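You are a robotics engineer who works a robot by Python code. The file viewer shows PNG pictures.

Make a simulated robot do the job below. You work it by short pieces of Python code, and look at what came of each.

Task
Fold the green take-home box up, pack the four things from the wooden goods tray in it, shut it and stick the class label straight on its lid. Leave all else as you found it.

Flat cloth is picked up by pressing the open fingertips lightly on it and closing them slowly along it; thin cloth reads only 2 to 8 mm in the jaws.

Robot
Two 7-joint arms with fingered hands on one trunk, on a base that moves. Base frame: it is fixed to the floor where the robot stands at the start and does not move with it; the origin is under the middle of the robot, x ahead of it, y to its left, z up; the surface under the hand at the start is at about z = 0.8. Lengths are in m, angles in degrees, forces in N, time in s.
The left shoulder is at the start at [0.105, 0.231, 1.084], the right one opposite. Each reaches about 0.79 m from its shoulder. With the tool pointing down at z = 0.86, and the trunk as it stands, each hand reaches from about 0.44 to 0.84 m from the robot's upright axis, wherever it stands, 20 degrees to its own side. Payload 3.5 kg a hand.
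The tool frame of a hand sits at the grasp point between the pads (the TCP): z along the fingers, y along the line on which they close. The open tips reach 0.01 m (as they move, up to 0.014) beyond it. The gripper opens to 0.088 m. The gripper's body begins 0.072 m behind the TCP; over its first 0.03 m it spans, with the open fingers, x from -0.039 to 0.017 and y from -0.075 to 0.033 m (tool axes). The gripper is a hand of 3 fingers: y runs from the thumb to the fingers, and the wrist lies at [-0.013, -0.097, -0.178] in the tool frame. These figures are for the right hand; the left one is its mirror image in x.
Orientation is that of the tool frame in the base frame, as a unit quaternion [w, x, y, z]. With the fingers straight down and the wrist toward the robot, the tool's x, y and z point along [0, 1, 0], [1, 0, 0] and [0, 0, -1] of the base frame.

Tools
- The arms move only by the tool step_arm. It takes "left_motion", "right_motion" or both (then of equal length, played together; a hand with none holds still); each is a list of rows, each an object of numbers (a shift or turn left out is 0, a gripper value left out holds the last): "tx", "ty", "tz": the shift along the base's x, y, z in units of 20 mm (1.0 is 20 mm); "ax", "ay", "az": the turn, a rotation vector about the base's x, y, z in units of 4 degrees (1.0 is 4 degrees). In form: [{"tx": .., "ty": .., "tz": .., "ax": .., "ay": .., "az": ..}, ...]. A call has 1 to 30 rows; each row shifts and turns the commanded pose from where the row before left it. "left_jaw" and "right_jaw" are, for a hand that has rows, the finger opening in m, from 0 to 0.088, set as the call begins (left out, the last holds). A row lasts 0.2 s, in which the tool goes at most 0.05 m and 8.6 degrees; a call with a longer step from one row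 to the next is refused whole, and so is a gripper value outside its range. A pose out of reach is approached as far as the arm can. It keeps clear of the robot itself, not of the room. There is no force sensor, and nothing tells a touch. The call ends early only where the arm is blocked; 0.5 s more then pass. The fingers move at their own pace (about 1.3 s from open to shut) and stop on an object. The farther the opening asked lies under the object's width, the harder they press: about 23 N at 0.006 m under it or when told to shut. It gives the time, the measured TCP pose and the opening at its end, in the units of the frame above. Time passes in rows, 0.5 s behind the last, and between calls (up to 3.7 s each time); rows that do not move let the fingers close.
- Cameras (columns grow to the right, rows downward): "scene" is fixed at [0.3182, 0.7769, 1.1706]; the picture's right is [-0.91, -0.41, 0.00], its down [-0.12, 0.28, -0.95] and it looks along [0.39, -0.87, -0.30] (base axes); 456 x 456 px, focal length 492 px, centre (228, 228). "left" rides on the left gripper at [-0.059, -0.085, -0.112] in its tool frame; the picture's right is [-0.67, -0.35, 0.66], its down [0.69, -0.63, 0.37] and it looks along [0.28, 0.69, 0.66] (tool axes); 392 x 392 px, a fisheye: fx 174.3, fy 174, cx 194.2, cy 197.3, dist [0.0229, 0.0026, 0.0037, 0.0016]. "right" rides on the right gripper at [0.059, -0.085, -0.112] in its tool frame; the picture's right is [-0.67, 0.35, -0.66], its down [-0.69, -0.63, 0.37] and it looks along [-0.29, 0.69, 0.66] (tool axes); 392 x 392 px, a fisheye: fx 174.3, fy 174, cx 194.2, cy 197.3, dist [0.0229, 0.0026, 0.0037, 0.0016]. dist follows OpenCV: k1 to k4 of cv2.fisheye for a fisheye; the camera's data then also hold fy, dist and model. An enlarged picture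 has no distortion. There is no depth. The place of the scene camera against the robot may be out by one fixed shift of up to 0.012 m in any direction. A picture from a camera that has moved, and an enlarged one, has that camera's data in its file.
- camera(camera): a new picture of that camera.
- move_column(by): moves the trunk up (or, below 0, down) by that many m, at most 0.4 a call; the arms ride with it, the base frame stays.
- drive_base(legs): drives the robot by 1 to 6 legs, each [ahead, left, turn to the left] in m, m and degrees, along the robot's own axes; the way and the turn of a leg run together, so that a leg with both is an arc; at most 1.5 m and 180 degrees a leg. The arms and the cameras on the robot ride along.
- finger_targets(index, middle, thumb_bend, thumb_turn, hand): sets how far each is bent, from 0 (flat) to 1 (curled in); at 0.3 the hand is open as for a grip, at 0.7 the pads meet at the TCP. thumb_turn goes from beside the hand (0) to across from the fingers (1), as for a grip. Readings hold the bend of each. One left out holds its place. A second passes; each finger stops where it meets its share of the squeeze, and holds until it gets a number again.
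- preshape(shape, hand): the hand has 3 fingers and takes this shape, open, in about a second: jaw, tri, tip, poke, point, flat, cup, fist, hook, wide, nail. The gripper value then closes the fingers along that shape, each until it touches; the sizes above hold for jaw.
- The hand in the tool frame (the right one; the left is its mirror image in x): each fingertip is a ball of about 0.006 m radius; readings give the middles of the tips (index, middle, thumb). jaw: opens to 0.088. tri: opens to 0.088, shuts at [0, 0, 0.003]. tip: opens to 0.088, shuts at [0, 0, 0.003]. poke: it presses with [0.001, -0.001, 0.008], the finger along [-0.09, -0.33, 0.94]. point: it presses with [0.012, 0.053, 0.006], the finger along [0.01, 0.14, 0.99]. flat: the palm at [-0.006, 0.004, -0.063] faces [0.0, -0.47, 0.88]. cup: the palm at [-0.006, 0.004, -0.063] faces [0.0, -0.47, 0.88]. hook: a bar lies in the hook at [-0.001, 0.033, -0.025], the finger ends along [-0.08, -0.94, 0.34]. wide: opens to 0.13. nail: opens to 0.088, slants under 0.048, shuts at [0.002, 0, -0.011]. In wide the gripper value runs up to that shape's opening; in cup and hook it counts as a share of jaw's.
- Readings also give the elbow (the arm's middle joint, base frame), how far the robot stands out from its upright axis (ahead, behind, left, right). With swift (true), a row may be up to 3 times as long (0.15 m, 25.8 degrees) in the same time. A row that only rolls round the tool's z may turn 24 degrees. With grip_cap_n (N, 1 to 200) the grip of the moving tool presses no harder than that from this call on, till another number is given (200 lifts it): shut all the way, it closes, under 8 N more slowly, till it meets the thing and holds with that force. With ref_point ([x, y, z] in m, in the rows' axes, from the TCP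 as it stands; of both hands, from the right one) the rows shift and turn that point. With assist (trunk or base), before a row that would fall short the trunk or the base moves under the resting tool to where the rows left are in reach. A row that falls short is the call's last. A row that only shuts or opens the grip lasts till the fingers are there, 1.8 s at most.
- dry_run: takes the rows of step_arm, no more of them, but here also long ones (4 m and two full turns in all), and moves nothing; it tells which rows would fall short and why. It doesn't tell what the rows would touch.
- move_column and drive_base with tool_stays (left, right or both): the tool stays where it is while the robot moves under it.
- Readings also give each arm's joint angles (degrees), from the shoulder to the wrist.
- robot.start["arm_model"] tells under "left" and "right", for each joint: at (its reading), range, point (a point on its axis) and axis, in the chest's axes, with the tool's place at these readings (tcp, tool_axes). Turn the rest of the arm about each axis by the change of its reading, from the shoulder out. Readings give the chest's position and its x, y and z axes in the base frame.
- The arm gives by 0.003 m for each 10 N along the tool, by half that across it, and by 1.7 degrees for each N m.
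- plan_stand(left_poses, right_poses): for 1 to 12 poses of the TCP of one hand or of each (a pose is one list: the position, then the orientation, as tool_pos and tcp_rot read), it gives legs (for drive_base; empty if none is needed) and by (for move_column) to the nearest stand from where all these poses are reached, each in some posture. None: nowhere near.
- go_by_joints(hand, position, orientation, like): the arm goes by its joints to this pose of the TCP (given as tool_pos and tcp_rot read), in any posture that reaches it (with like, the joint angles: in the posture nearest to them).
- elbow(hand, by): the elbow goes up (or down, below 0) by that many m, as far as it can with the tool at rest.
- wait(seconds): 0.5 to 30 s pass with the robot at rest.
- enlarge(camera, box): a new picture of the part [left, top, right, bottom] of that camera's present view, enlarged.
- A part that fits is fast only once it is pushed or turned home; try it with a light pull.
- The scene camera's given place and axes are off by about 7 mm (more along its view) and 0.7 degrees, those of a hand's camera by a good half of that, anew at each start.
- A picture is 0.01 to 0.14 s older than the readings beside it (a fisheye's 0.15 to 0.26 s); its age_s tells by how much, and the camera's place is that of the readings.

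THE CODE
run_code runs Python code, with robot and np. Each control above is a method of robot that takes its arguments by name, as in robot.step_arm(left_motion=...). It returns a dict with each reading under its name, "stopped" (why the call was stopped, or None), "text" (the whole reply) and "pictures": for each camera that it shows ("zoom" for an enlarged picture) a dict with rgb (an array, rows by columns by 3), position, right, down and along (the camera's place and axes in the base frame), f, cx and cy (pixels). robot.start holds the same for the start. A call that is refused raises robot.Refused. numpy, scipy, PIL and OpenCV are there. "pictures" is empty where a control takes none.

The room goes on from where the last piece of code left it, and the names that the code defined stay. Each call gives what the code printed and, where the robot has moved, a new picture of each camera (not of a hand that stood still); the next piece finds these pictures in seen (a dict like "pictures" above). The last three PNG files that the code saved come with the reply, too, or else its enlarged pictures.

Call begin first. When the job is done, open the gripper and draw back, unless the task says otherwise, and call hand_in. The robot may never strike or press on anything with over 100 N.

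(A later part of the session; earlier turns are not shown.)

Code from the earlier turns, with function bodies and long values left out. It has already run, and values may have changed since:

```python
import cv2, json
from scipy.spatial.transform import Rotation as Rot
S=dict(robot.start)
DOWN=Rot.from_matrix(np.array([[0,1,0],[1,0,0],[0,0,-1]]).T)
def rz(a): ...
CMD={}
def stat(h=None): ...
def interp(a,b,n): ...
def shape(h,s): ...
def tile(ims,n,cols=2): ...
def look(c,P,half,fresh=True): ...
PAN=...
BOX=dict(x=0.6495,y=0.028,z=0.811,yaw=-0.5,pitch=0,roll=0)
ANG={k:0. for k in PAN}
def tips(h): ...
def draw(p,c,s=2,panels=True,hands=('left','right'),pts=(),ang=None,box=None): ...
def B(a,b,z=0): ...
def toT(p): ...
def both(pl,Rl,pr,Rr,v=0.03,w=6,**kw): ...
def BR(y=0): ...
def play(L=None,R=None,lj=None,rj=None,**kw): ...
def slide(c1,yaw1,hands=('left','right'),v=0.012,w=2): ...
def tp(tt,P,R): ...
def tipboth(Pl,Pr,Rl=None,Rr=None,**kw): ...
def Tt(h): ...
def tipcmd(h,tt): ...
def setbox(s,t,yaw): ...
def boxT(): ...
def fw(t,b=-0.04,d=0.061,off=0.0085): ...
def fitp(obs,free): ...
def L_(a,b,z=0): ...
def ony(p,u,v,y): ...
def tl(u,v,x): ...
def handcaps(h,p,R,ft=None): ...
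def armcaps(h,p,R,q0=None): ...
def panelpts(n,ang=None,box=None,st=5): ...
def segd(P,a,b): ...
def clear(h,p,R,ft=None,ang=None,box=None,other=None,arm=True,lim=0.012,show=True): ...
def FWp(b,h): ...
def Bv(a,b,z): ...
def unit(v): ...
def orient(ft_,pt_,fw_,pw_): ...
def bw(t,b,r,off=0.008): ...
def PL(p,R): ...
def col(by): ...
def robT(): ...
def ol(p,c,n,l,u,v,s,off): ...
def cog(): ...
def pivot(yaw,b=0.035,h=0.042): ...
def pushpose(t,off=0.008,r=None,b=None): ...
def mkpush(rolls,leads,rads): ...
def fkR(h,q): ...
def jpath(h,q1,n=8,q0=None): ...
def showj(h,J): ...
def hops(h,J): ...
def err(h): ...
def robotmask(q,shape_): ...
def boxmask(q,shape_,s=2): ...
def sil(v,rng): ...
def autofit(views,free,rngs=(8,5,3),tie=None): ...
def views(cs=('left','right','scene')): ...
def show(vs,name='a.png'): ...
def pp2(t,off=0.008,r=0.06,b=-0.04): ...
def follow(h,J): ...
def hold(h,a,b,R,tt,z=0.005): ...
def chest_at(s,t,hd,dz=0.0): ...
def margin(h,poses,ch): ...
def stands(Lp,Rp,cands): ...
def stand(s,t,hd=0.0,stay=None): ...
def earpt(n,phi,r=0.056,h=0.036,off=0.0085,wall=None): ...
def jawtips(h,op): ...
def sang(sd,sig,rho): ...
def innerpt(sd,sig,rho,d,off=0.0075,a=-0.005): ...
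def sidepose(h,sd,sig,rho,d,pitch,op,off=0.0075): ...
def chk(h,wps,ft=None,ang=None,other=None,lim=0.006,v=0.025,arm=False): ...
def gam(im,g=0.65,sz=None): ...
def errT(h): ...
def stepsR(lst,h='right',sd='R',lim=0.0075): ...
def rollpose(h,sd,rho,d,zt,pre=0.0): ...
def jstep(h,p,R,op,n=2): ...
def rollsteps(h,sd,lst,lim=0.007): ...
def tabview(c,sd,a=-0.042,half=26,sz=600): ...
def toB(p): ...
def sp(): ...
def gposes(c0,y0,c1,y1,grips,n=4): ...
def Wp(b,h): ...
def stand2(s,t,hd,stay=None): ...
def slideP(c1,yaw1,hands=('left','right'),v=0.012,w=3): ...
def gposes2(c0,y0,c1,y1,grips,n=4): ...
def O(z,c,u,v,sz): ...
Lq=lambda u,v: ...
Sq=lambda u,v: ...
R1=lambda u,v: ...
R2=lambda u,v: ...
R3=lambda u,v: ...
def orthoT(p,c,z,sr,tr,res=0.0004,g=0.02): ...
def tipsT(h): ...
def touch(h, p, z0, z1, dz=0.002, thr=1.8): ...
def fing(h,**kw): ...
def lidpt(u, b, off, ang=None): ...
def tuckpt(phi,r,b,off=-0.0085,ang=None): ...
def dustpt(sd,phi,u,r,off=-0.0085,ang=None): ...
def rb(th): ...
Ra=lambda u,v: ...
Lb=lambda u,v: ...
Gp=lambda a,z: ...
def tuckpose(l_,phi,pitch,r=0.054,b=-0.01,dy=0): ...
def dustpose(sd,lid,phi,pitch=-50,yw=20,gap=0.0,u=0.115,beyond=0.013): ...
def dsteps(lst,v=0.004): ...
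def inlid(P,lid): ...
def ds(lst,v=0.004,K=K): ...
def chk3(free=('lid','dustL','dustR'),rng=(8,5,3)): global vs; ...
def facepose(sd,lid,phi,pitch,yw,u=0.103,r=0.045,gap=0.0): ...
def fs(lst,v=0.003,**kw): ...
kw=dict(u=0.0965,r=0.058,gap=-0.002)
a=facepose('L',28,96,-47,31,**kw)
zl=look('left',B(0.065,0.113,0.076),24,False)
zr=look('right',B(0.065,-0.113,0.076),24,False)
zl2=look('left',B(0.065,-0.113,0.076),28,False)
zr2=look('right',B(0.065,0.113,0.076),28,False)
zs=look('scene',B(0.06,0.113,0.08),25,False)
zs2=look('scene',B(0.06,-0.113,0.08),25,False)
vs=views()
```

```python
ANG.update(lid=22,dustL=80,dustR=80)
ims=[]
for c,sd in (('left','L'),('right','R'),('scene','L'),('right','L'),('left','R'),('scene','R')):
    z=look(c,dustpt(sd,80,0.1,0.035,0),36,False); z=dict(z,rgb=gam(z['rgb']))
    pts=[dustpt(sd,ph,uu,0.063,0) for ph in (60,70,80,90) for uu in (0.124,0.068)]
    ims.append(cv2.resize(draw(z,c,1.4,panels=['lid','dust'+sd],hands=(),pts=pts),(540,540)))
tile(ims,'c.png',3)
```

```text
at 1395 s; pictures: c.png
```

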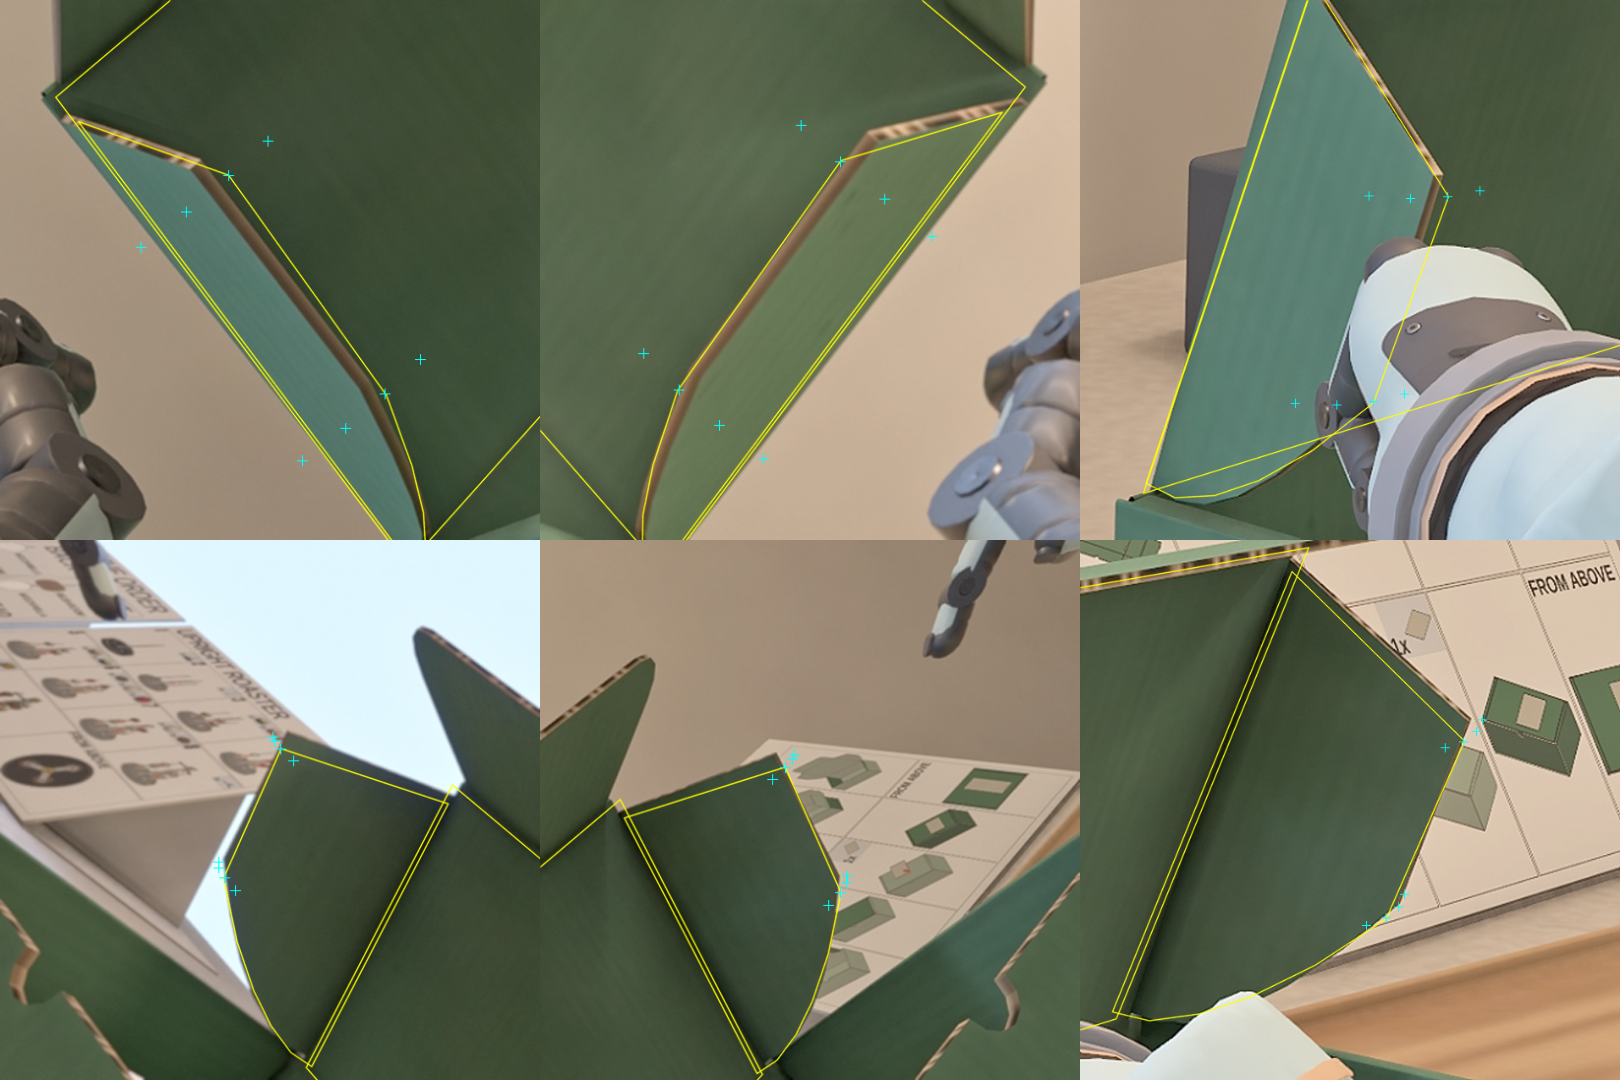

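```python
ANG.update(lid=21,dustL=79,dustR=79); BOX['yaw']=-21.8; BOX['x']=0.5106; BOX['y']=-0.1539
def cornerpose(sd,lid,phi,th,psi=45,u=0.112,gt=0.0,gf=0.0,ft=None,op=0.062):
    h='left' if sd=='L' else 'right'; sg=1 if sd=='L' else -1; A=dict(ANG,lid=lid)
    R=rb(th)*rz(BOX['yaw']-sg*psi)*DOWN
    ft=np.array(ft if ft is not None else jawtips(h,op)); W_=R.apply(ft)
    o=lidpt(0,0,0,A); eu=(lidpt(0.1,0,0,A)-o)/0.1; n=(lidpt(0,0,-0.1,A)-o)/0.1
    f0=dustpt(sd,phi,0.1,0.03,0,A); m=(dustpt(sd,phi,0.1,0.03,-0.1,A)-f0)/0.1
    k=int(np.argmin(W_[:2]@n))
    p=np.linalg.solve(np.array([eu,n,m]),[u+o@eu-W_[2]@eu,0.0075+gf+o@n-W_[k]@n,0.0075+gt+f0@m-W_[2]@m])
    return p,R
for lid,phi,th,g in [(21,79,30,0.008),(21,101,30,0),(35,101,38,0),(50,101,46,0),(60,101,52,0),(68,101,56,0)]:
    print(lid,phi,th)
    for sd,h in (('L','left'),('R','right')):
        p,R=cornerpose(sd,lid,phi,th,gt=g,gf=g); ft=jawtips(h,0.062)
        clear(h,p,R,ft=ft,ang=dict(ANG,lid=lid,dustL=phi,dustR=phi),lim=0.012)
    print('   ',[inlid(p+R.apply(t),lid).tolist() for t in ft])
```

```text
21 79 30
left ik 0.00 [81, 48, -45, 88, 69, -60, 20] [(3, 'idx1', 'lid'), (3, 'idx1', 'tuck'), (5, 'idx2', 'lid'), (5, 'idx2', 'tuck'), (5, 'th2', 'dustL'), (8, 'th1', 'tuck'), (10, 'palm', 'tuck')]
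right ik 0.00 [95, 59, -70, 90, 71, -43, 28] [(3, 'idx1', 'lid'), (3, 'idx1', 'tuck'), (5, 'idx2', 'lid'), (5, 'idx2', 'tuck'), (5, 'th2', 'dustR'), (8, 'th1', 'tuck'), (10, 'palm', 'tuck')]
    [[119.6, -76.7, 16.5], [121.5, -86.6, 26.2], [111.3, -132.6, -31.6]]
21 101 30
left ik 0.00 [82, 46, -46, 89, 66, -61, 24] [(-12, 'th1', 'tuck'), (-4, 'idx1', 'lid'), (-4, 'idx1', 'tuck'), (-3, 'idx2', 'lid'), (-3, 'idx2', 'tuck'), (-3, 'th2', 'dustL'), (6, 'palm', 'tuck'), (8, 'mid1', 'lid'), (8, 'mid1', 'tuck')]
right ik 0.00 [99, 57, -75, 91, 67, -43, 35] [(-12, 'th1', 'tuck'), (-4, 'idx1', 'lid'), (-4, 'idx1', 'tuck'), (-3, 'idx2', 'lid'), (-3, 'idx2', 'tuck'), (-3, 'th2', 'dustR'), (6, 'palm', 'tuck'), (8, 'mid1', 'lid'), (8, 'mid1', 'tuck')]
    [[119.6, -53.8, 8.5], [121.5, -63.7, 18.2], [111.3, -109.6, -39.6]]
35 101 38
left ik 0.00 [75, 49, -47, 100, 50, -57, 32] [(-11, 'th1', 'tuck'), (-3, 'idx1', 'tuck'), (-3, 'th2', 'dustL'), (-2, 'idx1', 'lid'), (-2, 'idx2', 'lid'), (1, 'idx2', 'tuck'), (7, 'palm', 'tuck'), (8, 'mid2', 'lid'), (9, 'mid1', 'lid')]
right ik 0.00 [104, 62, -90, 102, 36, -39, 65] [(-11, 'th1', 'tuck'), (-3, 'idx1', 'tuck'), (-3, 'th2', 'dustR'), (-2, 'idx1', 'lid'), (-2, 'idx2', 'lid'), (1, 'idx2', 'tuck'), (7, 'palm', 'tuck'), (8, 'mid2', 'lid'), (9, 'mid1', 'lid')]
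    [[114.0, -53.7, 8.2], [114.8, -63.6, 18.1], [110.7, -109.5, -40.4]]
50 101 46
left ik 0.00 [65, 47, -44, 107, 32, -55, 36] [(-11, 'th1', 'tuck'), (-3, 'th2', 'dustL'), (-2, 'idx2', 'lid'), (0, 'idx1', 'lid'), (0, 'idx1', 'tuck'), (7, 'palm', 'tuck'), (8, 'idx2', 'tuck'), (8, 'mid2', 'lid'), (9, 'palm', 'lid')]
right ik 0.00 [90, 61, -80, 109, 19, -47, 72] [(-11, 'th1', 'tuck'), (-3, 'th2', 'dustR'), (-2, 'idx2', 'lid'), (0, 'idx1', 'lid'), (0, 'idx1', 'tuck'), (7, 'palm', 'tuck'), (8, 'idx2', 'tuck'), (8, 'mid2', 'lid'), (9, 'palm', 'lid')]
    [[107.5, -53.7, 7.8], [107.1, -63.6, 17.7], [110.2, -109.5, -40.9]]
60 101 52
left ik 0.00 [58, 44, -42, 109, 18, -51, 36] [(-12, 'th1', 'tuck'), (-3, 'th2', 'dustL'), (-2, 'idx2', 'lid'), (2, 'idx1', 'lid'), (2, 'idx1', 'tuck'), (6, 'palm', 'tuck'), (7, 'palm', 'lid'), (8, 'mid2', 'lid'), (9, 'th1', 'dustL')]
right ik 0.00 [81, 60, -75, 111, 6, -51, 74] [(-12, 'th1', 'tuck'), (-3, 'th2', 'dustR'), (-2, 'idx2', 'lid'), (2, 'idx1', 'lid'), (2, 'idx1', 'tuck'), (6, 'palm', 'tuck'), (7, 'palm', 'lid'), (8, 'mid2', 'lid'), (9, 'th1', 'dustR')]
    [[103.8, -53.7, 7.5], [102.8, -63.6, 17.3], [109.9, -109.6, -40.9]]
68 101 56
left ik 0.00 [53, 42, -41, 109, 8, -46, 35] [(-11, 'th1', 'tuck'), (-3, 'th2', 'dustL'), (-2, 'idx2', 'lid'), (-1, 'th2', 'innerL'), (-1, 'th2', 'spineL'), (5, 'idx1', 'lid'), (5, 'idx1', 'tuck'), (5, 'th2', 'sideL'), (6, 'palm', 'lid')]
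right ik 0.00 [74, 58, -72, 111, -3, -52, 76] [(-11, 'th1', 'tuck'), (-3, 'th2', 'dustR'), (-2, 'idx2', 'lid'), (-1, 'th2', 'innerR'), (-1, 'th2', 'spineR'), (5, 'idx1', 'lid'), (5, 'idx1', 'tuck'), (5, 'th2', 'sideR'), (6, 'palm', 'lid')]
    [[100.2, -53.8, 7.2], [98.5, -63.7, 16.9], [109.7, -109.7, -40.7]]
at 1395 s; pictures: none, as the robot has not moved
```

```python
def cornerpose(sd,lid,phi,th,psi=45,lam=0,u=0.112,gt=0.0,gf=0.0,ft=None,op=0.062):
    h='left' if sd=='L' else 'right'; sg=1 if sd=='L' else -1; A=dict(ANG,lid=lid)
    R=rb(th)*Rot.from_rotvec(-sg*np.radians(lam)*Bv(1,0,0))*rz(BOX['yaw']-sg*psi)*DOWN
    ft=np.array(ft if ft is not None else jawtips(h,op)); W_=R.apply(ft)
    o=lidpt(0,0,0,A); eu=(lidpt(0.1,0,0,A)-o)/0.1; n=(lidpt(0,0,-0.1,A)-o)/0.1
    f0=dustpt(sd,phi,0.1,0.03,0,A); m=(dustpt(sd,phi,0.1,0.03,-0.1,A)-f0)/0.1
    k=int(np.argmin(W_[:2]@n))
    p=np.linalg.solve(np.array([eu,n,m]),[u+o@eu-W_[2]@eu,0.0075+gf+o@n-W_[k]@n,0.0075+gt+f0@m-W_[2]@m])
    return p,R
for psi,lam,op in [(45,20,0.062),(35,25,0.062),(45,30,0.062),(35,35,0.062),(55,25,0.07)]:
  print('=====',psi,lam,op)
  for lid,phi,th in [(21,101,25),(45,101,42),(65,101,55)]:
    for sd,h in (('L','left'),('R','right')):
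        p,R=cornerpose(sd,lid,phi,th,psi,lam,op=op); ft=jawtips(h,op)
        clear(h,p,R,ft=ft,ang=dict(ANG,lid=lid,dustL=phi,dustR=phi),lim=0.008)
    print('   ',lid,[inlid(p+R.apply(t),lid).tolist() for t in ft])
print({k:[j['range'] for j in v['joints']] if 'joints' in v else v for k,v in robot.start['arm_model'].items()})
```

```text
===== 45 20 0.062
left ik 0.00 [74, 45, -34, 83, 88, -51, 2] [(-3, 'th2', 'dustL'), (-2, 'idx2', 'lid'), (-1, 'idx2', 'tuck')]
right ik 0.00 [81, 55, -51, 84, 95, -37, 1] [(-3, 'th2', 'dustR'), (-2, 'idx2', 'lid'), (-1, 'idx2', 'tuck')]
    21 [[134.5, -57.1, 8.5], [132.1, -66.4, 18.7], [111.3, -109.9, -38.1]]
left ik 0.00 [71, 59, -54, 101, 43, -20, 29] [(-3, 'th2', 'dustL'), (-2, 'idx2', 'lid'), (2, 'idx2', 'tuck'), (7, 'idx1', 'lid'), (7, 'idx1', 'tuck'), (8, 'mid2', 'lid')]
right ik 0.00 [90, 67, -81, 103, -15, -15, 98] [(-3, 'th2', 'dustR'), (-2, 'idx2', 'lid'), (2, 'idx2', 'tuck'), (7, 'idx1', 'lid'), (7, 'idx1', 'tuck'), (8, 'mid2', 'lid')]
    45 [[127.6, -56.6, 8.0], [124.1, -65.9, 17.8], [110.3, -109.4, -41.1]]
left ik 0.00 [53, 50, -41, 104, 14, -14, 28] [(-3, 'th2', 'dustL'), (-2, 'idx2', 'lid'), (2, 'th2', 'innerL'), (2, 'th2', 'spineL'), (7, 'idx2', 'tuck'), (7, 'mid2', 'lid'), (8, 'idx1', 'lid'), (8, 'idx1', 'tuck'), (8, 'th1', 'tuck')]
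right ik 0.00 [65, 62, -62, 105, -39, -19, 97] [(-3, 'th2', 'dustR'), (-2, 'idx2', 'lid'), (2, 'th2', 'innerR'), (2, 'th2', 'spineR'), (7, 'idx2', 'tuck'), (7, 'mid2', 'lid'), (8, 'idx1', 'lid'), (8, 'idx1', 'tuck'), (8, 'th1', 'tuck')]
    65 [[121.0, -56.3, 7.3], [116.2, -65.6, 16.6], [109.8, -109.1, -43.5]]
===== 35 25 0.062
left ik 0.00 [74, 50, -40, 87, 82, -41, 17] [(-3, 'th2', 'dustL'), (-2, 'idx2', 'lid'), (-1, 'idx2', 'tuck'), (7, 'mid2', 'lid')]
right ik 0.00 [81, 59, -55, 88, 85, -29, 18] [(-3, 'th2', 'dustR'), (-2, 'idx2', 'lid'), (-1, 'idx2', 'tuck'), (6, 'mid2', 'lid')]
    21 [[136.0, -65.6, 8.5], [132.0, -76.0, 17.0], [111.3, -108.2, -47.0]]
left ik 0.00 [62, 55, -44, 102, 37, -21, 38] [(-3, 'th2', 'dustL'), (-2, 'idx2', 'lid'), (3, 'idx2', 'tuck'), (6, 'mid2', 'lid'), (7, 'idx1', 'lid'), (7, 'idx1', 'tuck')]
right ik 0.00 [79, 66, -71, 104, -15, -18, 104] [(-3, 'th2', 'dustR'), (-2, 'idx2', 'lid'), (3, 'idx2', 'tuck'), (6, 'mid2', 'lid'), (7, 'idx1', 'lid'), (7, 'idx1', 'tuck')]
    45 [[128.1, -65.1, 8.0], [123.1, -75.5, 15.9], [110.3, -107.7, -50.1]]
left ik 0.00 [47, 45, -35, 103, 13, -11, 31] [(-3, 'th2', 'dustL'), (-2, 'idx2', 'lid'), (-2, 'th2', 'innerL'), (-2, 'th2', 'spineL'), (4, 'th2', 'sideL'), (5, 'mid2', 'lid'), (5, 'th2', 'feL'), (7, 'idx1', 'lid'), (7, 'idx1', 'tuck')]
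right ik 0.00 [56, 57, -51, 104, -47, -17, 106] [(-3, 'th2', 'dustR'), (-2, 'idx2', 'lid'), (-2, 'th2', 'innerR'), (-2, 'th2', 'spineR'), (4, 'th2', 'sideR'), (5, 'mid2', 'lid'), (5, 'th2', 'feR'), (7, 'idx1', 'lid'), (7, 'idx1', 'tuck')]
    65 [[120.3, -64.8, 7.3], [114.4, -75.2, 14.6], [109.8, -107.4, -52.5]]
===== 45 30 0.062
left ik 0.00 [71, 44, -31, 79, 102, -46, -12] [(-3, 'th2', 'dustL'), (-2, 'idx2', 'lid'), (-2, 'idx2', 'tuck')]
right ik 0.00 [95, 62, -79, 81, -32, 17, 119] [(-3, 'th2', 'dustR'), (-2, 'idx2', 'lid'), (-2, 'idx2', 'tuck')]
    21 [[143.3, -61.2, 8.5], [139.4, -69.8, 18.9], [111.3, -110.1, -37.2]]
left ik 0.00 [58, 49, -33, 96, 90, -23, -25] [(-3, 'th2', 'dustL'), (-2, 'idx2', 'lid'), (1, 'idx2', 'tuck'), (8, 'mid2', 'lid')]
right ik 0.00 [72, 64, -59, 98, -37, 2, 105] [(-3, 'th2', 'dustR'), (-2, 'idx2', 'lid'), (1, 'idx2', 'tuck'), (8, 'mid2', 'lid')]
    45 [[136.5, -60.5, 8.0], [131.4, -69.1, 17.8], [110.3, -109.4, -41.3]]
left ik 0.00 [54, 53, -45, 99, 12, 4, 28] [(-3, 'th2', 'dustL'), (-2, 'idx2', 'lid'), (1, 'th2', 'innerL'), (1, 'th2', 'spineL'), (4, 'idx2', 'tuck'), (7, 'mid2', 'lid'), (7, 'th2', 'sideL')]
right ik 0.00 [49, 51, -37, 99, -47, 7, 82] [(-3, 'th2', 'dustR'), (-2, 'idx2', 'lid'), (1, 'th2', 'innerR'), (1, 'th2', 'spineR'), (4, 'idx2', 'tuck'), (7, 'mid2', 'lid'), (7, 'th2', 'sideR')]
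    65 [[129.8, -60.0, 7.3], [123.5, -68.6, 16.4], [109.8, -108.9, -44.8]]
===== 35 35 0.062
left ik 0.00 [70, 48, -35, 84, 98, -37, 0] [(-3, 'th2', 'dustL'), (-2, 'idx2', 'lid'), (-1, 'idx2', 'tuck'), (7, 'mid2', 'lid')]
right ik 0.00 [94, 64, -81, 85, -16, 9, 117] [(-3, 'th2', 'dustR'), (-2, 'idx2', 'lid'), (-1, 'idx2', 'tuck'), (7, 'mid2', 'lid')]
    21 [[143.1, -69.7, 8.5], [137.4, -79.0, 17.2], [111.3, -108.4, -46.2]]
left ik 0.00 [66, 59, -52, 98, 30, -1, 44] [(-3, 'th2', 'dustL'), (-2, 'idx2', 'lid'), (1, 'idx2', 'tuck'), (6, 'mid2', 'lid')]
right ik 0.00 [65, 61, -52, 98, -34, 0, 108] [(-3, 'th2', 'dustR'), (-2, 'idx2', 'lid'), (1, 'idx2', 'tuck'), (6, 'mid2', 'lid')]
    45 [[135.2, -69.0, 8.0], [128.5, -78.4, 15.9], [110.3, -107.7, -50.2]]
left ik 0.00 [49, 50, -40, 97, 14, 7, 30] [(-4, 'th2', 'innerL'), (-4, 'th2', 'spineL'), (-3, 'th2', 'dustL'), (-2, 'idx2', 'lid'), (1, 'th2', 'sideL'), (3, 'th2', 'feL'), (5, 'mid2', 'lid'), (6, 'idx2', 'tuck')]
right ik 0.00 [69, 63, -72, 99, -88, -30, 168] [(-4, 'th2', 'innerR'), (-4, 'th2', 'spineR'), (-3, 'th2', 'dustR'), (-2, 'idx2', 'lid'), (1, 'th2', 'sideR'), (3, 'th2', 'feR'), (5, 'mid2', 'lid'), (6, 'idx2', 'tuck')]
    65 [[127.3, -68.5, 7.3], [119.7, -77.9, 14.3], [109.8, -107.2, -53.5]]
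===== 55 25 0.07
left ik 0.00 [75, 43, -33, 75, 107, -53, -22] [(-3, 'th2', 'dustL'), (-2, 'idx2', 'lid'), (-2, 'idx2', 'tuck')]
right ik 0.00 [95, 59, -75, 77, -47, 27, 118] [(-3, 'th2', 'dustR'), (-2, 'idx2', 'lid'), (-2, 'idx2', 'tuck')]
    21 [[144.3, -47.4, 8.5], [142.1, -54.7, 20.2], [111.3, -111.3, -31.2]]
left ik 0.00 [62, 49, -35, 95, 91, -30, -30] [(-3, 'th2', 'dustL'), (-2, 'idx2', 'lid'), (-1, 'idx2', 'tuck')]
right ik 0.00 [81, 65, -69, 97, -41, 4, 104] [(-3, 'th2', 'dustR'), (-2, 'idx2', 'lid'), (-1, 'idx2', 'tuck')]
    45 [[138.3, -46.6, 8.0], [134.7, -53.9, 19.4], [110.3, -110.5, -35.4]]
left ik 0.00 [61, 57, -52, 101, 12, 0, 27] [(-3, 'th2', 'dustL'), (-2, 'idx2', 'lid'), (2, 'idx2', 'tuck'), (5, 'th2', 'innerL'), (5, 'th2', 'spineL')]
right ik 0.00 [58, 58, -49, 101, -51, 2, 88] [(-3, 'th2', 'dustR'), (-2, 'idx2', 'lid'), (2, 'idx2', 'tuck'), (5, 'th2', 'innerR'), (5, 'th2', 'spineR')]
    65 [[132.2, -46.1, 7.3], [127.2, -53.3, 18.2], [109.8, -109.9, -39.2]]
{'left': {'at': [125.9, 34.49, -54.61, 79.3, 124.57, -135.79, 118.67], 'range': [[-66.0, 170.0], [-23.0, 147.0], [-147.0, 147.0], [2.0, 144.0], [-164.0, 164.0], [-164.0, 164.0], [-172.0, 172.0]], 'point': [[0.0361, 0.1747, 0.0003], [0.0522, 0.2328, 0.0304], [0.1219, 0.2435, 0.0869], [0.2802, 0.242, 0.2289], [0.303, 0.1694, 0.2873], [0.3032, -0.0028, 0.3776], [0.3461, -0.0029, 0.3433]], 'axis': [[0.0007, -0.9558, -0.2941], [-0.5891, -0.238, 0.7722], [-0.7713, -0.1193, -0.6252], [0.6198, -0.3643, -0.6951], [-0.0009, 0.8854, -0.4648], [-0.8645, 0.416, -0.282], [-0.781, 0.0026, 0.6245]], 'slides': [False, False, False, False, False, False, False], 'tcp': [0.4411, -0.016, 0.2294], 'tool_axes': [[0.0014, 1.0, -0.0024], [0.9688, -0.0008, 0.2479], [0.2479, -0.0027, -0.9688]]}, 'right': {'at': [4.15, 98.9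, 48.75, 119.86, 129.46, -107.62, 71.56], 'range': [[-66.0, 170.0], [-23.0, 147.0], [-147.0, 147.0], [2.0, 144.0], [-164.0, 164.0], [-164.0, 164.0], [-172.0, 172.0]], 'point': [[0.036, -0.1714, 0.0008], [0.0374, -0.2387, 0.0009], [0.0383, -0.3279, 0.0151], [0.0576, -0.5323, 0.0709], [0.1138, -0.4998, 0.1416], [0.2142, -0.3822, 0.2593], [0.2571, -0.3823, 0.2249]], 'axis': [[-0.0014, -0.9549, 0.297], [-0.9971, -0.0211, -0.0726], [0.0095, -0.9876, 0.1567], [-0.7991, 0.0867, 0.5949], [0.5166, 0.6052, 0.6057], [0.9037, -0.2741, 0.3289], [0.7804, -0.002, -0.6253]], 'slides': [False, False, False, False, False, False, False], 'tcp': [0.352, -0.3699, 0.1109], 'tool_axes': [[0.0009, 1.0, -0.002], [0.969, -0.0004, 0.2469], [0.2469, -0.0022, -0.969]]}}
at 1395 s; pictures: none, as the robot has not moved
```

```python
both(CMD['left'][0]+Bv(0,0.03,0.03),None,CMD['right'][0]+Bv(0,-0.03,0.03),None,v=0.015)
shape('left','jaw'); shape('right','jaw')
both(None,None,None,None,lj=0.058,rj=0.058); both(None,None,None,None); both(None,None,None,None)
FT={h:np.array(S[h+'_fingertips']) for h in ('left','right')}; print(FT)
CK=dict(psi=42,lam=20,u=0.110)
def cp(sd,lid,phi,th,**k):
    return cornerpose(sd,lid,phi,th,ft=FT['left' if sd=='L' else 'right'],**dict(CK,**k))
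pre={}
for sd,h,sg in (('L','left',1),('R','right',-1)):
    p,R=cp(sd,21,79,30,gt=0.010,gf=0.010); pre[h]=(p+Bv(0,sg*0.08,0),R)
    for q in interp(CMD[h],pre[h],4)+interp(pre[h],(p,R),3): clear(h,q[0],q[1],lim=0.015)
```

```text
left jaw [0.31, 0.37, 0.33, 0.97] [[-0.0046, 0.049, 0.0016], [0.008, 0.043, 0.0048], [-0.0017, -0.0455, 0.0023]] 0.0789
right jaw [0.32, 0.37, 0.35, 0.97] [[0.0055, 0.0469, 0.0023], [-0.0098, 0.042, 0.0042], [0.0006, -0.0451, 0.0026]] 0.0777
{'left': array([[-0.0046,  0.0348,  0.0034],
       [ 0.0094,  0.0351,  0.0029],
       [-0.0001, -0.0349,  0.0037]]), 'right': array([[ 0.0047,  0.0357,  0.0035],
       [-0.0089,  0.035 ,  0.0024],
       [-0.0001, -0.0351,  0.0038]])}
left ik 0.00 [58, 83, -47, 109, 46, -8, 43] []
left ik 0.00 [54, 69, -31, 101, 89, -26, -1] []
left ik 0.00 [61, 62, -30, 92, 98, -37, -10] []
left ik 0.00 [67, 54, -27, 81, 102, -49, -16] []
left ik 0.00 [69, 53, -30, 82, 97, -46, -11] []
left ik 0.00 [71, 51, -33, 83, 93, -45, -6] [(8, 'idx2', 'dustL'), (8, 'idx2', 'lid'), (10, 'idx2', 'tuck')]
left ik 0.00 [74, 50, -38, 84, 88, -42, -1] [(7, 'th2', 'dustL'), (8, 'idx2', 'lid'), (8, 'idx2', 'tuck')]
right ik 0.00 [64, 87, -57, 109, -25, -3, 115] []
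right ik 0.00 [80, 84, -71, 102, -31, 2, 119] []
right ik 0.00 [83, 78, -69, 93, -54, 13, 135] []
right ik 0.00 [89, 72, -72, 83, -52, 21, 127] []
right ik 0.00 [89, 69, -71, 84, -64, 20, 140] []
right ik 0.00 [100, 68, -86, 85, -51, 11, 138] [(8, 'idx2', 'dustR'), (8, 'idx2', 'lid'), (10, 'idx2', 'tuck')]
right ik 0.00 [108, 65, -97, 86, -32, 5, 128] [(7, 'idx2', 'lid'), (7, 'idx2', 'tuck'), (7, 'th2', 'dustR')]
at 1401 s; pictures: scene, right, left
```

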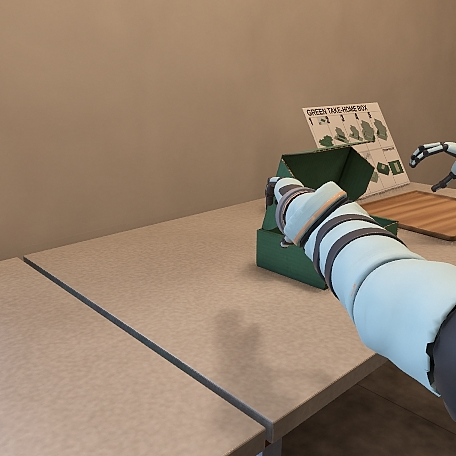

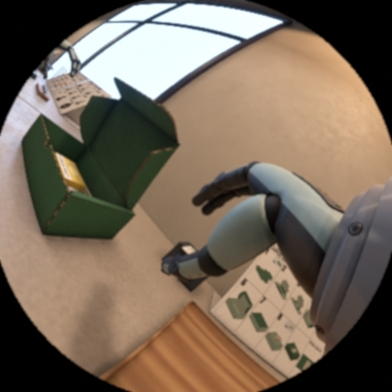

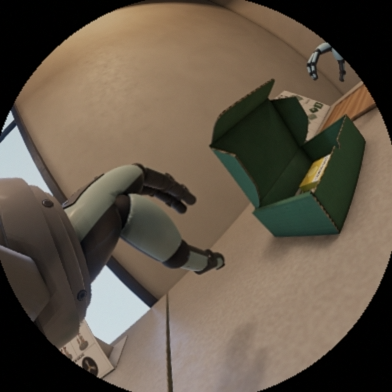

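```python
both(pre['left'][0],pre['left'][1],pre['right'][0],pre['right'][1],v=0.012,w=3); stat()
def cs(lst,v=0.003,w=2,pr=True):
    for k in lst:
        kk=k[3] if len(k)>3 else {}
        a=cp('L',*k[:3],**kk); b=cp('R',*k[:3],**kk)
        both(a[0],a[1],b[0],b[1],v=v,w=w)
        if pr: print(k[:3],errT('left'),errT('right'),[[inlid(t,k[0]).tolist() for t in tips(h)[[0,2]]] for h in ('left','right')])
cs([(21,79,30,dict(gt=0.010,gf=0.010))],v=0.008); stat()
vs=views(); show(vs)
```

```text
left pos [0.6142 0.0134 0.9892] err mm [-0.5  1.1 -1.1] rot err [-0.1  0.6  0.1] open 0.0589 jaw q [119.7, 68.7, -119.9, 83.2, 38.6, 19.9, 56.7]
right pos [ 0.4706 -0.3472  0.9889] err mm [-0.3 -1.5 -1.3] rot err [-0.  -0.3 -0.2] open 0.0578 jaw q [97.7, 73.7, -85.9, 84.7, -29.1, 15.9, 112.3]
(21, 79, 30) [ 0.1  1.  -0.7] [ 0.9 -1.9 -0.2] [[[134.9, 87.9, 18.6], [108.8, 134.4, -26.4]], [[135.6, -87.9, 19.3], [108.7, -135.5, -25.9]]]
left pos [ 0.5855 -0.0611  0.9896] err mm [ 0.5  0.9 -0.7] rot err [-0.1  0.6  0.2] open 0.0589 jaw q [115.3, 62.5, -108.0, 86.0, 45.5, 4.9, 56.3]
right pos [ 0.5007 -0.2735  0.99  ] err mm [ 0.1 -2.1 -0.2] rot err [-0.1 -0.3 -0.3] open 0.0578 jaw q [109.4, 65.4, -99.5, 87.5, -25.4, 2.9, 123.0]
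at 1406 s; pictures: scene, right, left, a.png
```

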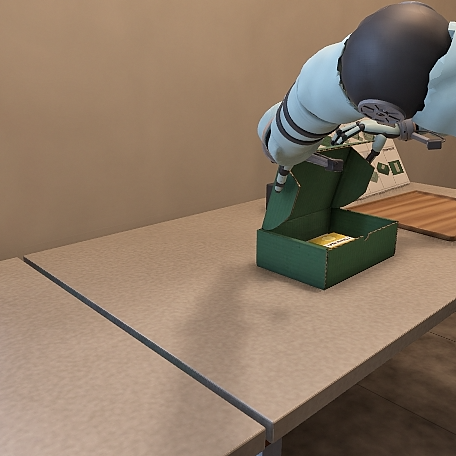

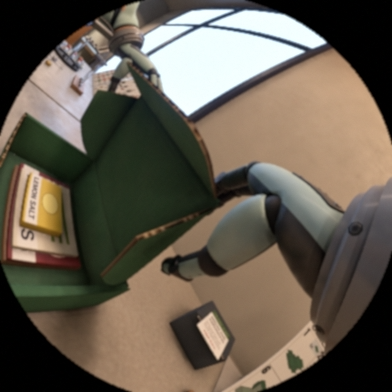

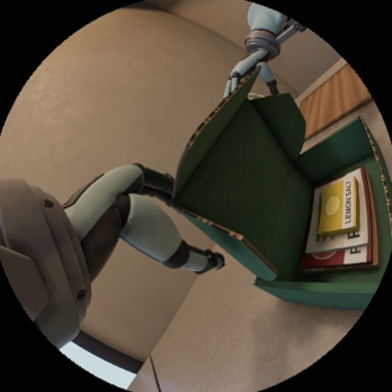

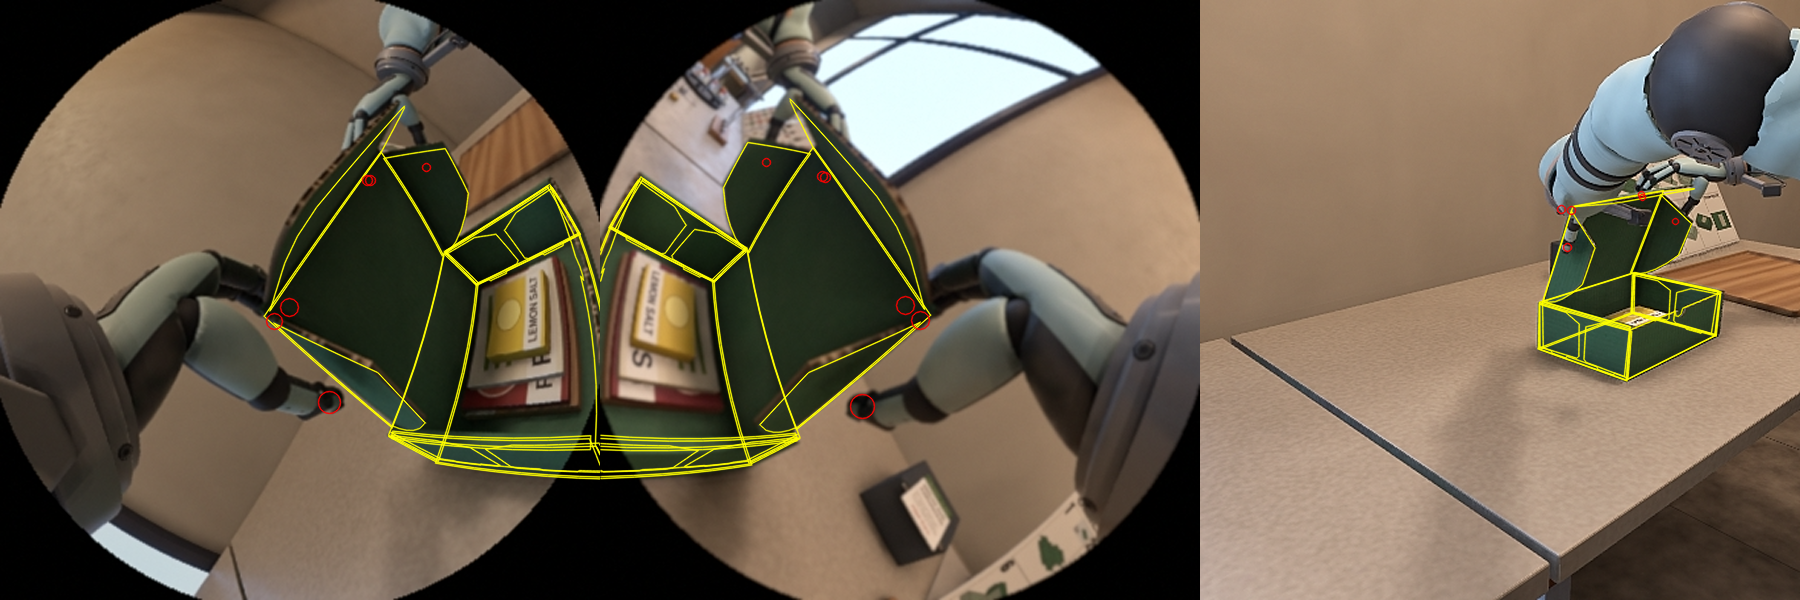

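```python
cs([(21,79,30,dict(gt=0.003,gf=0.002)),(21,90,30,dict(gt=-0.001,gf=0.001)),(21,100,30,dict(gt=-0.001,gf=0.001))],v=0.003)
ANG.update(dustL=100,dustR=100)
def chk4(free=('lid',),rng=(5,3),half=40):
    global vs
    vs=views()
    if free: autofit(vs,list(free),rng)
    show(vs)
    zl=look('left',B(0.03,0.113,0.085),half,False); zr=look('right',B(0.03,-0.113,0.085),half,False)
    zs=look('scene',B(0.0,0,0.09),85,False)
    tile([cv2.resize(draw(dict(z,rgb=gam(z['rgb'])),c,1.5,panels=['dustL','dustR','lid','tuck'],hands=()),(590,590)) for z,c in ((zl,'left'),(zr,'right'),(zs,'scene'))],'b.png',3)
chk4()
```

```text
(21, 79, 30) [-0.4  2.3 -0.2] [ 1.1 -0.6 -0. ] [[[135.5, 83.6, 10.3], [109.3, 130.1, -34.8]], [[135.8, -81.0, 11.6], [108.8, -128.6, -33.7]]]
(21, 90, 30) [-1.1  0.8 -0.5] [ 0.6 -1.2 -2.8] [[[135.4, 70.9, 8.6], [109.4, 118.9, -37.9]], [[133.3, -70.2, 9.1], [107.7, -119.6, -37.0]]]
(21, 100, 30) [-0.4  2.8 -1.4] [-0.7 -1.4 -2.3] [[[134.3, 66.2, 8.8], [109.5, 114.7, -37.1]], [[134.1, -63.7, 8.1], [108.6, -113.1, -38.1]]]
fit {'lid': 22.3} [0.5301 0.0578] med 1.06 {'base': 62, 'front': 33, 'back': 25, 'lid': 23, 'tuck': 6, 'feL': 9, 'beL': 26, 'sideL': 56, 'spineL': 14, 'innerL': 18, 'dustL': 26, 'feR': 11, 'beR': 15, 'sideR': 49, 'spineR': 25, 'innerR': 17, 'dustR': 21}
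at 1409 s; pictures: scene, right, left, a.png, b.png
```

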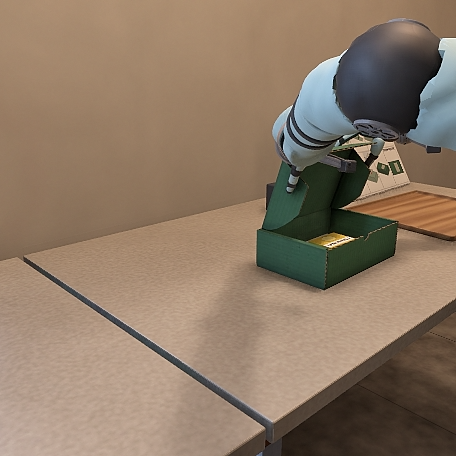

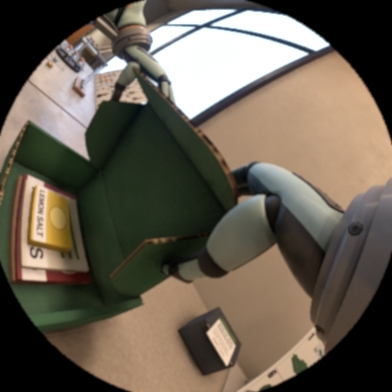

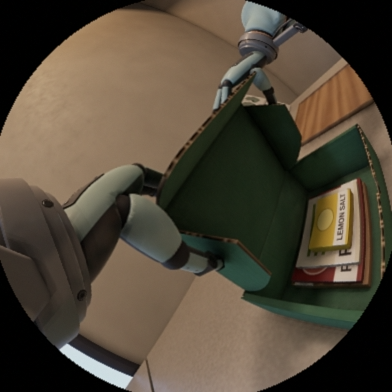

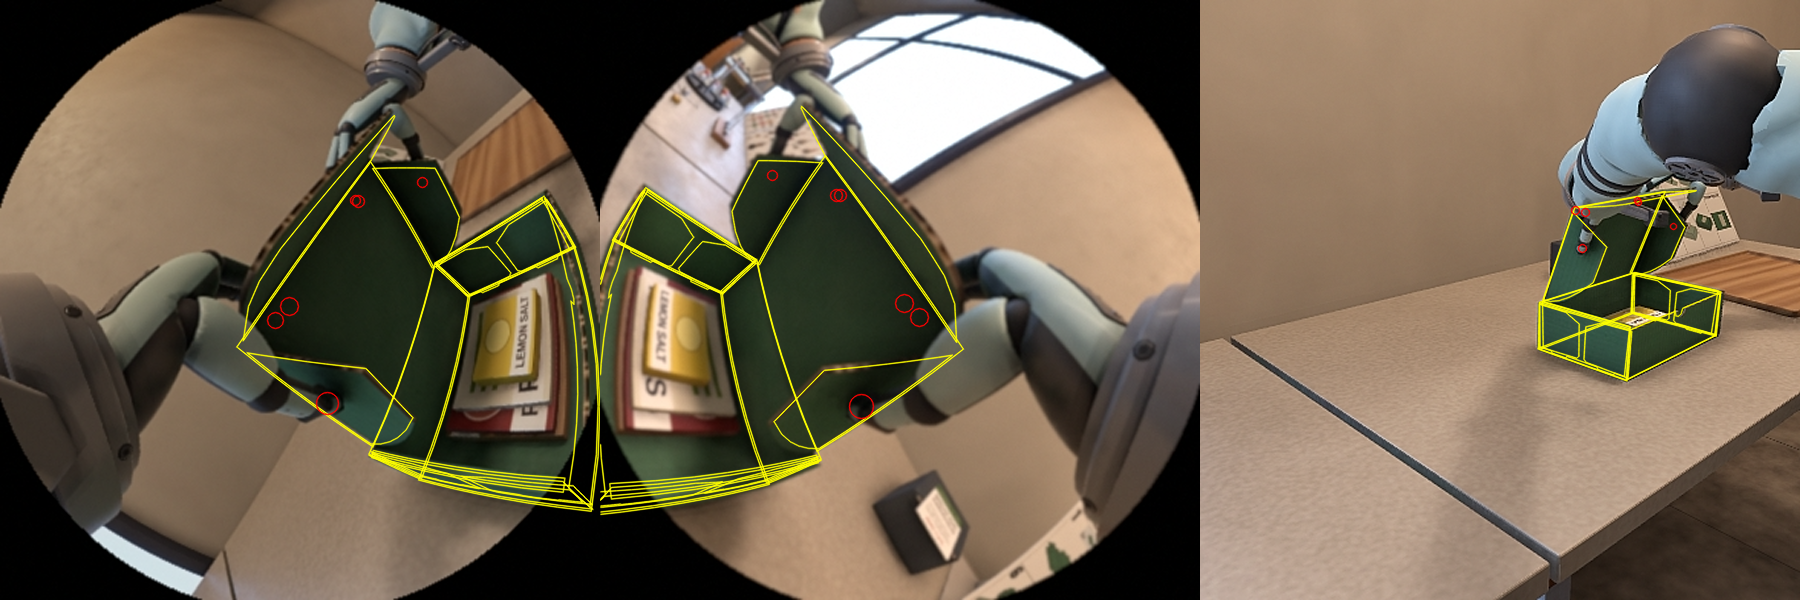

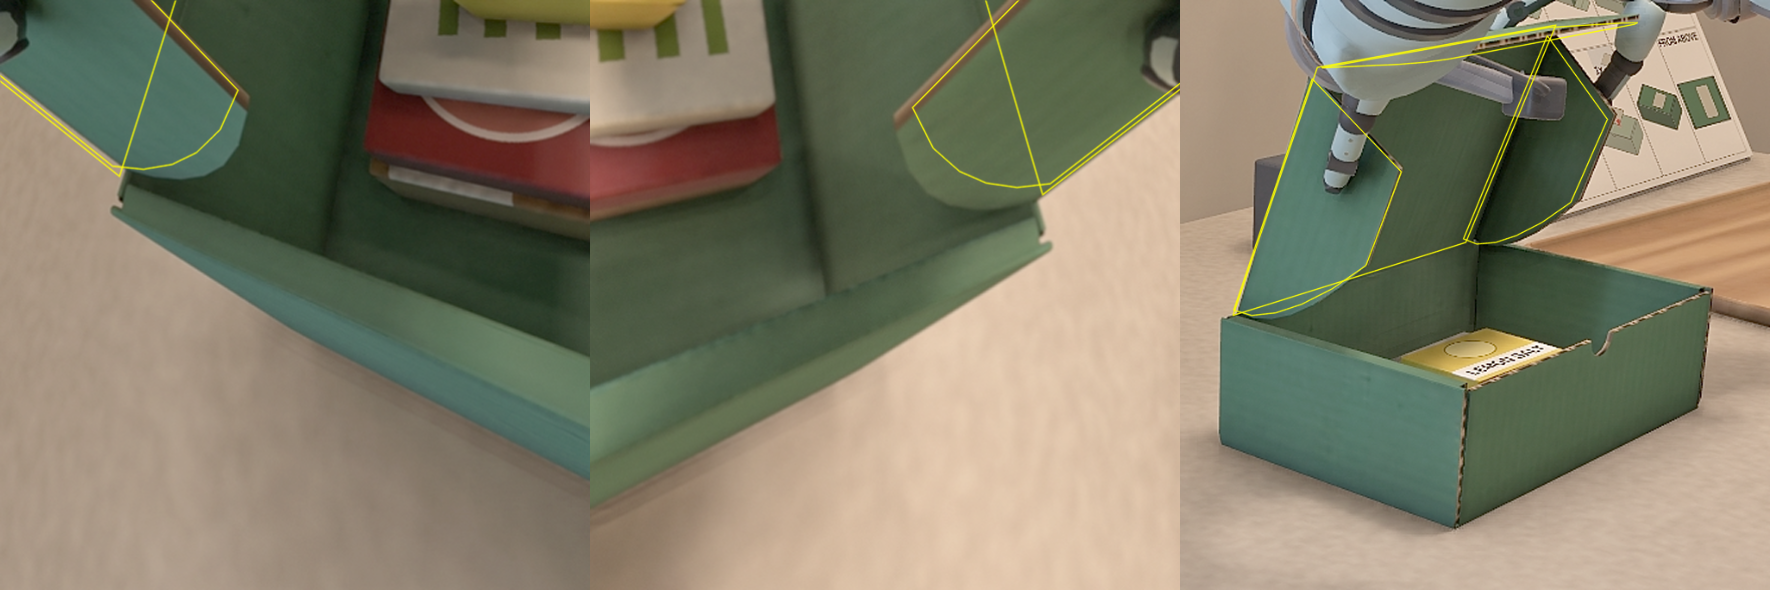

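```python
G=dict(gt=-0.001,gf=0.001)
cs([(25,100,32,G),(29,100,34,G),(33,100,36,G),(37,100,38,G)],v=0.003)
ANG.update(lid=37); chk4(rng=(8,5,3))
```

```text
(25, 100, 32) [-0.4  3.  -1.3] [-0.4 -1.9 -1.6] [[[132.8, 66.2, 8.6], [108.9, 112.5, -36.9]], [[133.0, -64.1, 8.4], [108.9, -114.3, -38.9]]]
(29, 100, 34) [-2.   2.7 -2.2] [-0.9 -2.6 -1. ] [[[131.0, 66.3, 5.1], [108.2, 113.0, -38.0]], [[132.0, -64.4, 8.0], [109.8, -112.6, -39.7]]]
(33, 100, 36) [-0.7  1.9 -1.4] [-0.1 -1.7 -1.9] [[[128.9, 63.4, 8.1], [108.5, 114.1, -41.0]], [[128.9, -63.5, 8.2], [107.6, -111.3, -40.4]]]
(37, 100, 38) [-0.4  3.5 -0.4] [-1.3 -1.2 -0.3] [[[128.0, 64.9, 8.8], [109.6, 114.2, -40.3]], [[129.3, -62.9, 8.0], [109.1, -111.5, -41.5]]]
fit {'lid': 36.9} [0.5301 0.0578] med 1.01 {'base': 55, 'front': 29, 'back': 25, 'lid': 13, 'tuck': 5, 'feL': 14, 'beL': 26, 'sideL': 59, 'spineL': 11, 'innerL': 14, 'dustL': 17, 'feR': 3, 'beR': 14, 'sideR': 26, 'spineR': 11, 'innerR': 9, 'dustR': 7}
at 1414 s; pictures: scene, right, left, a.png, b.png
```

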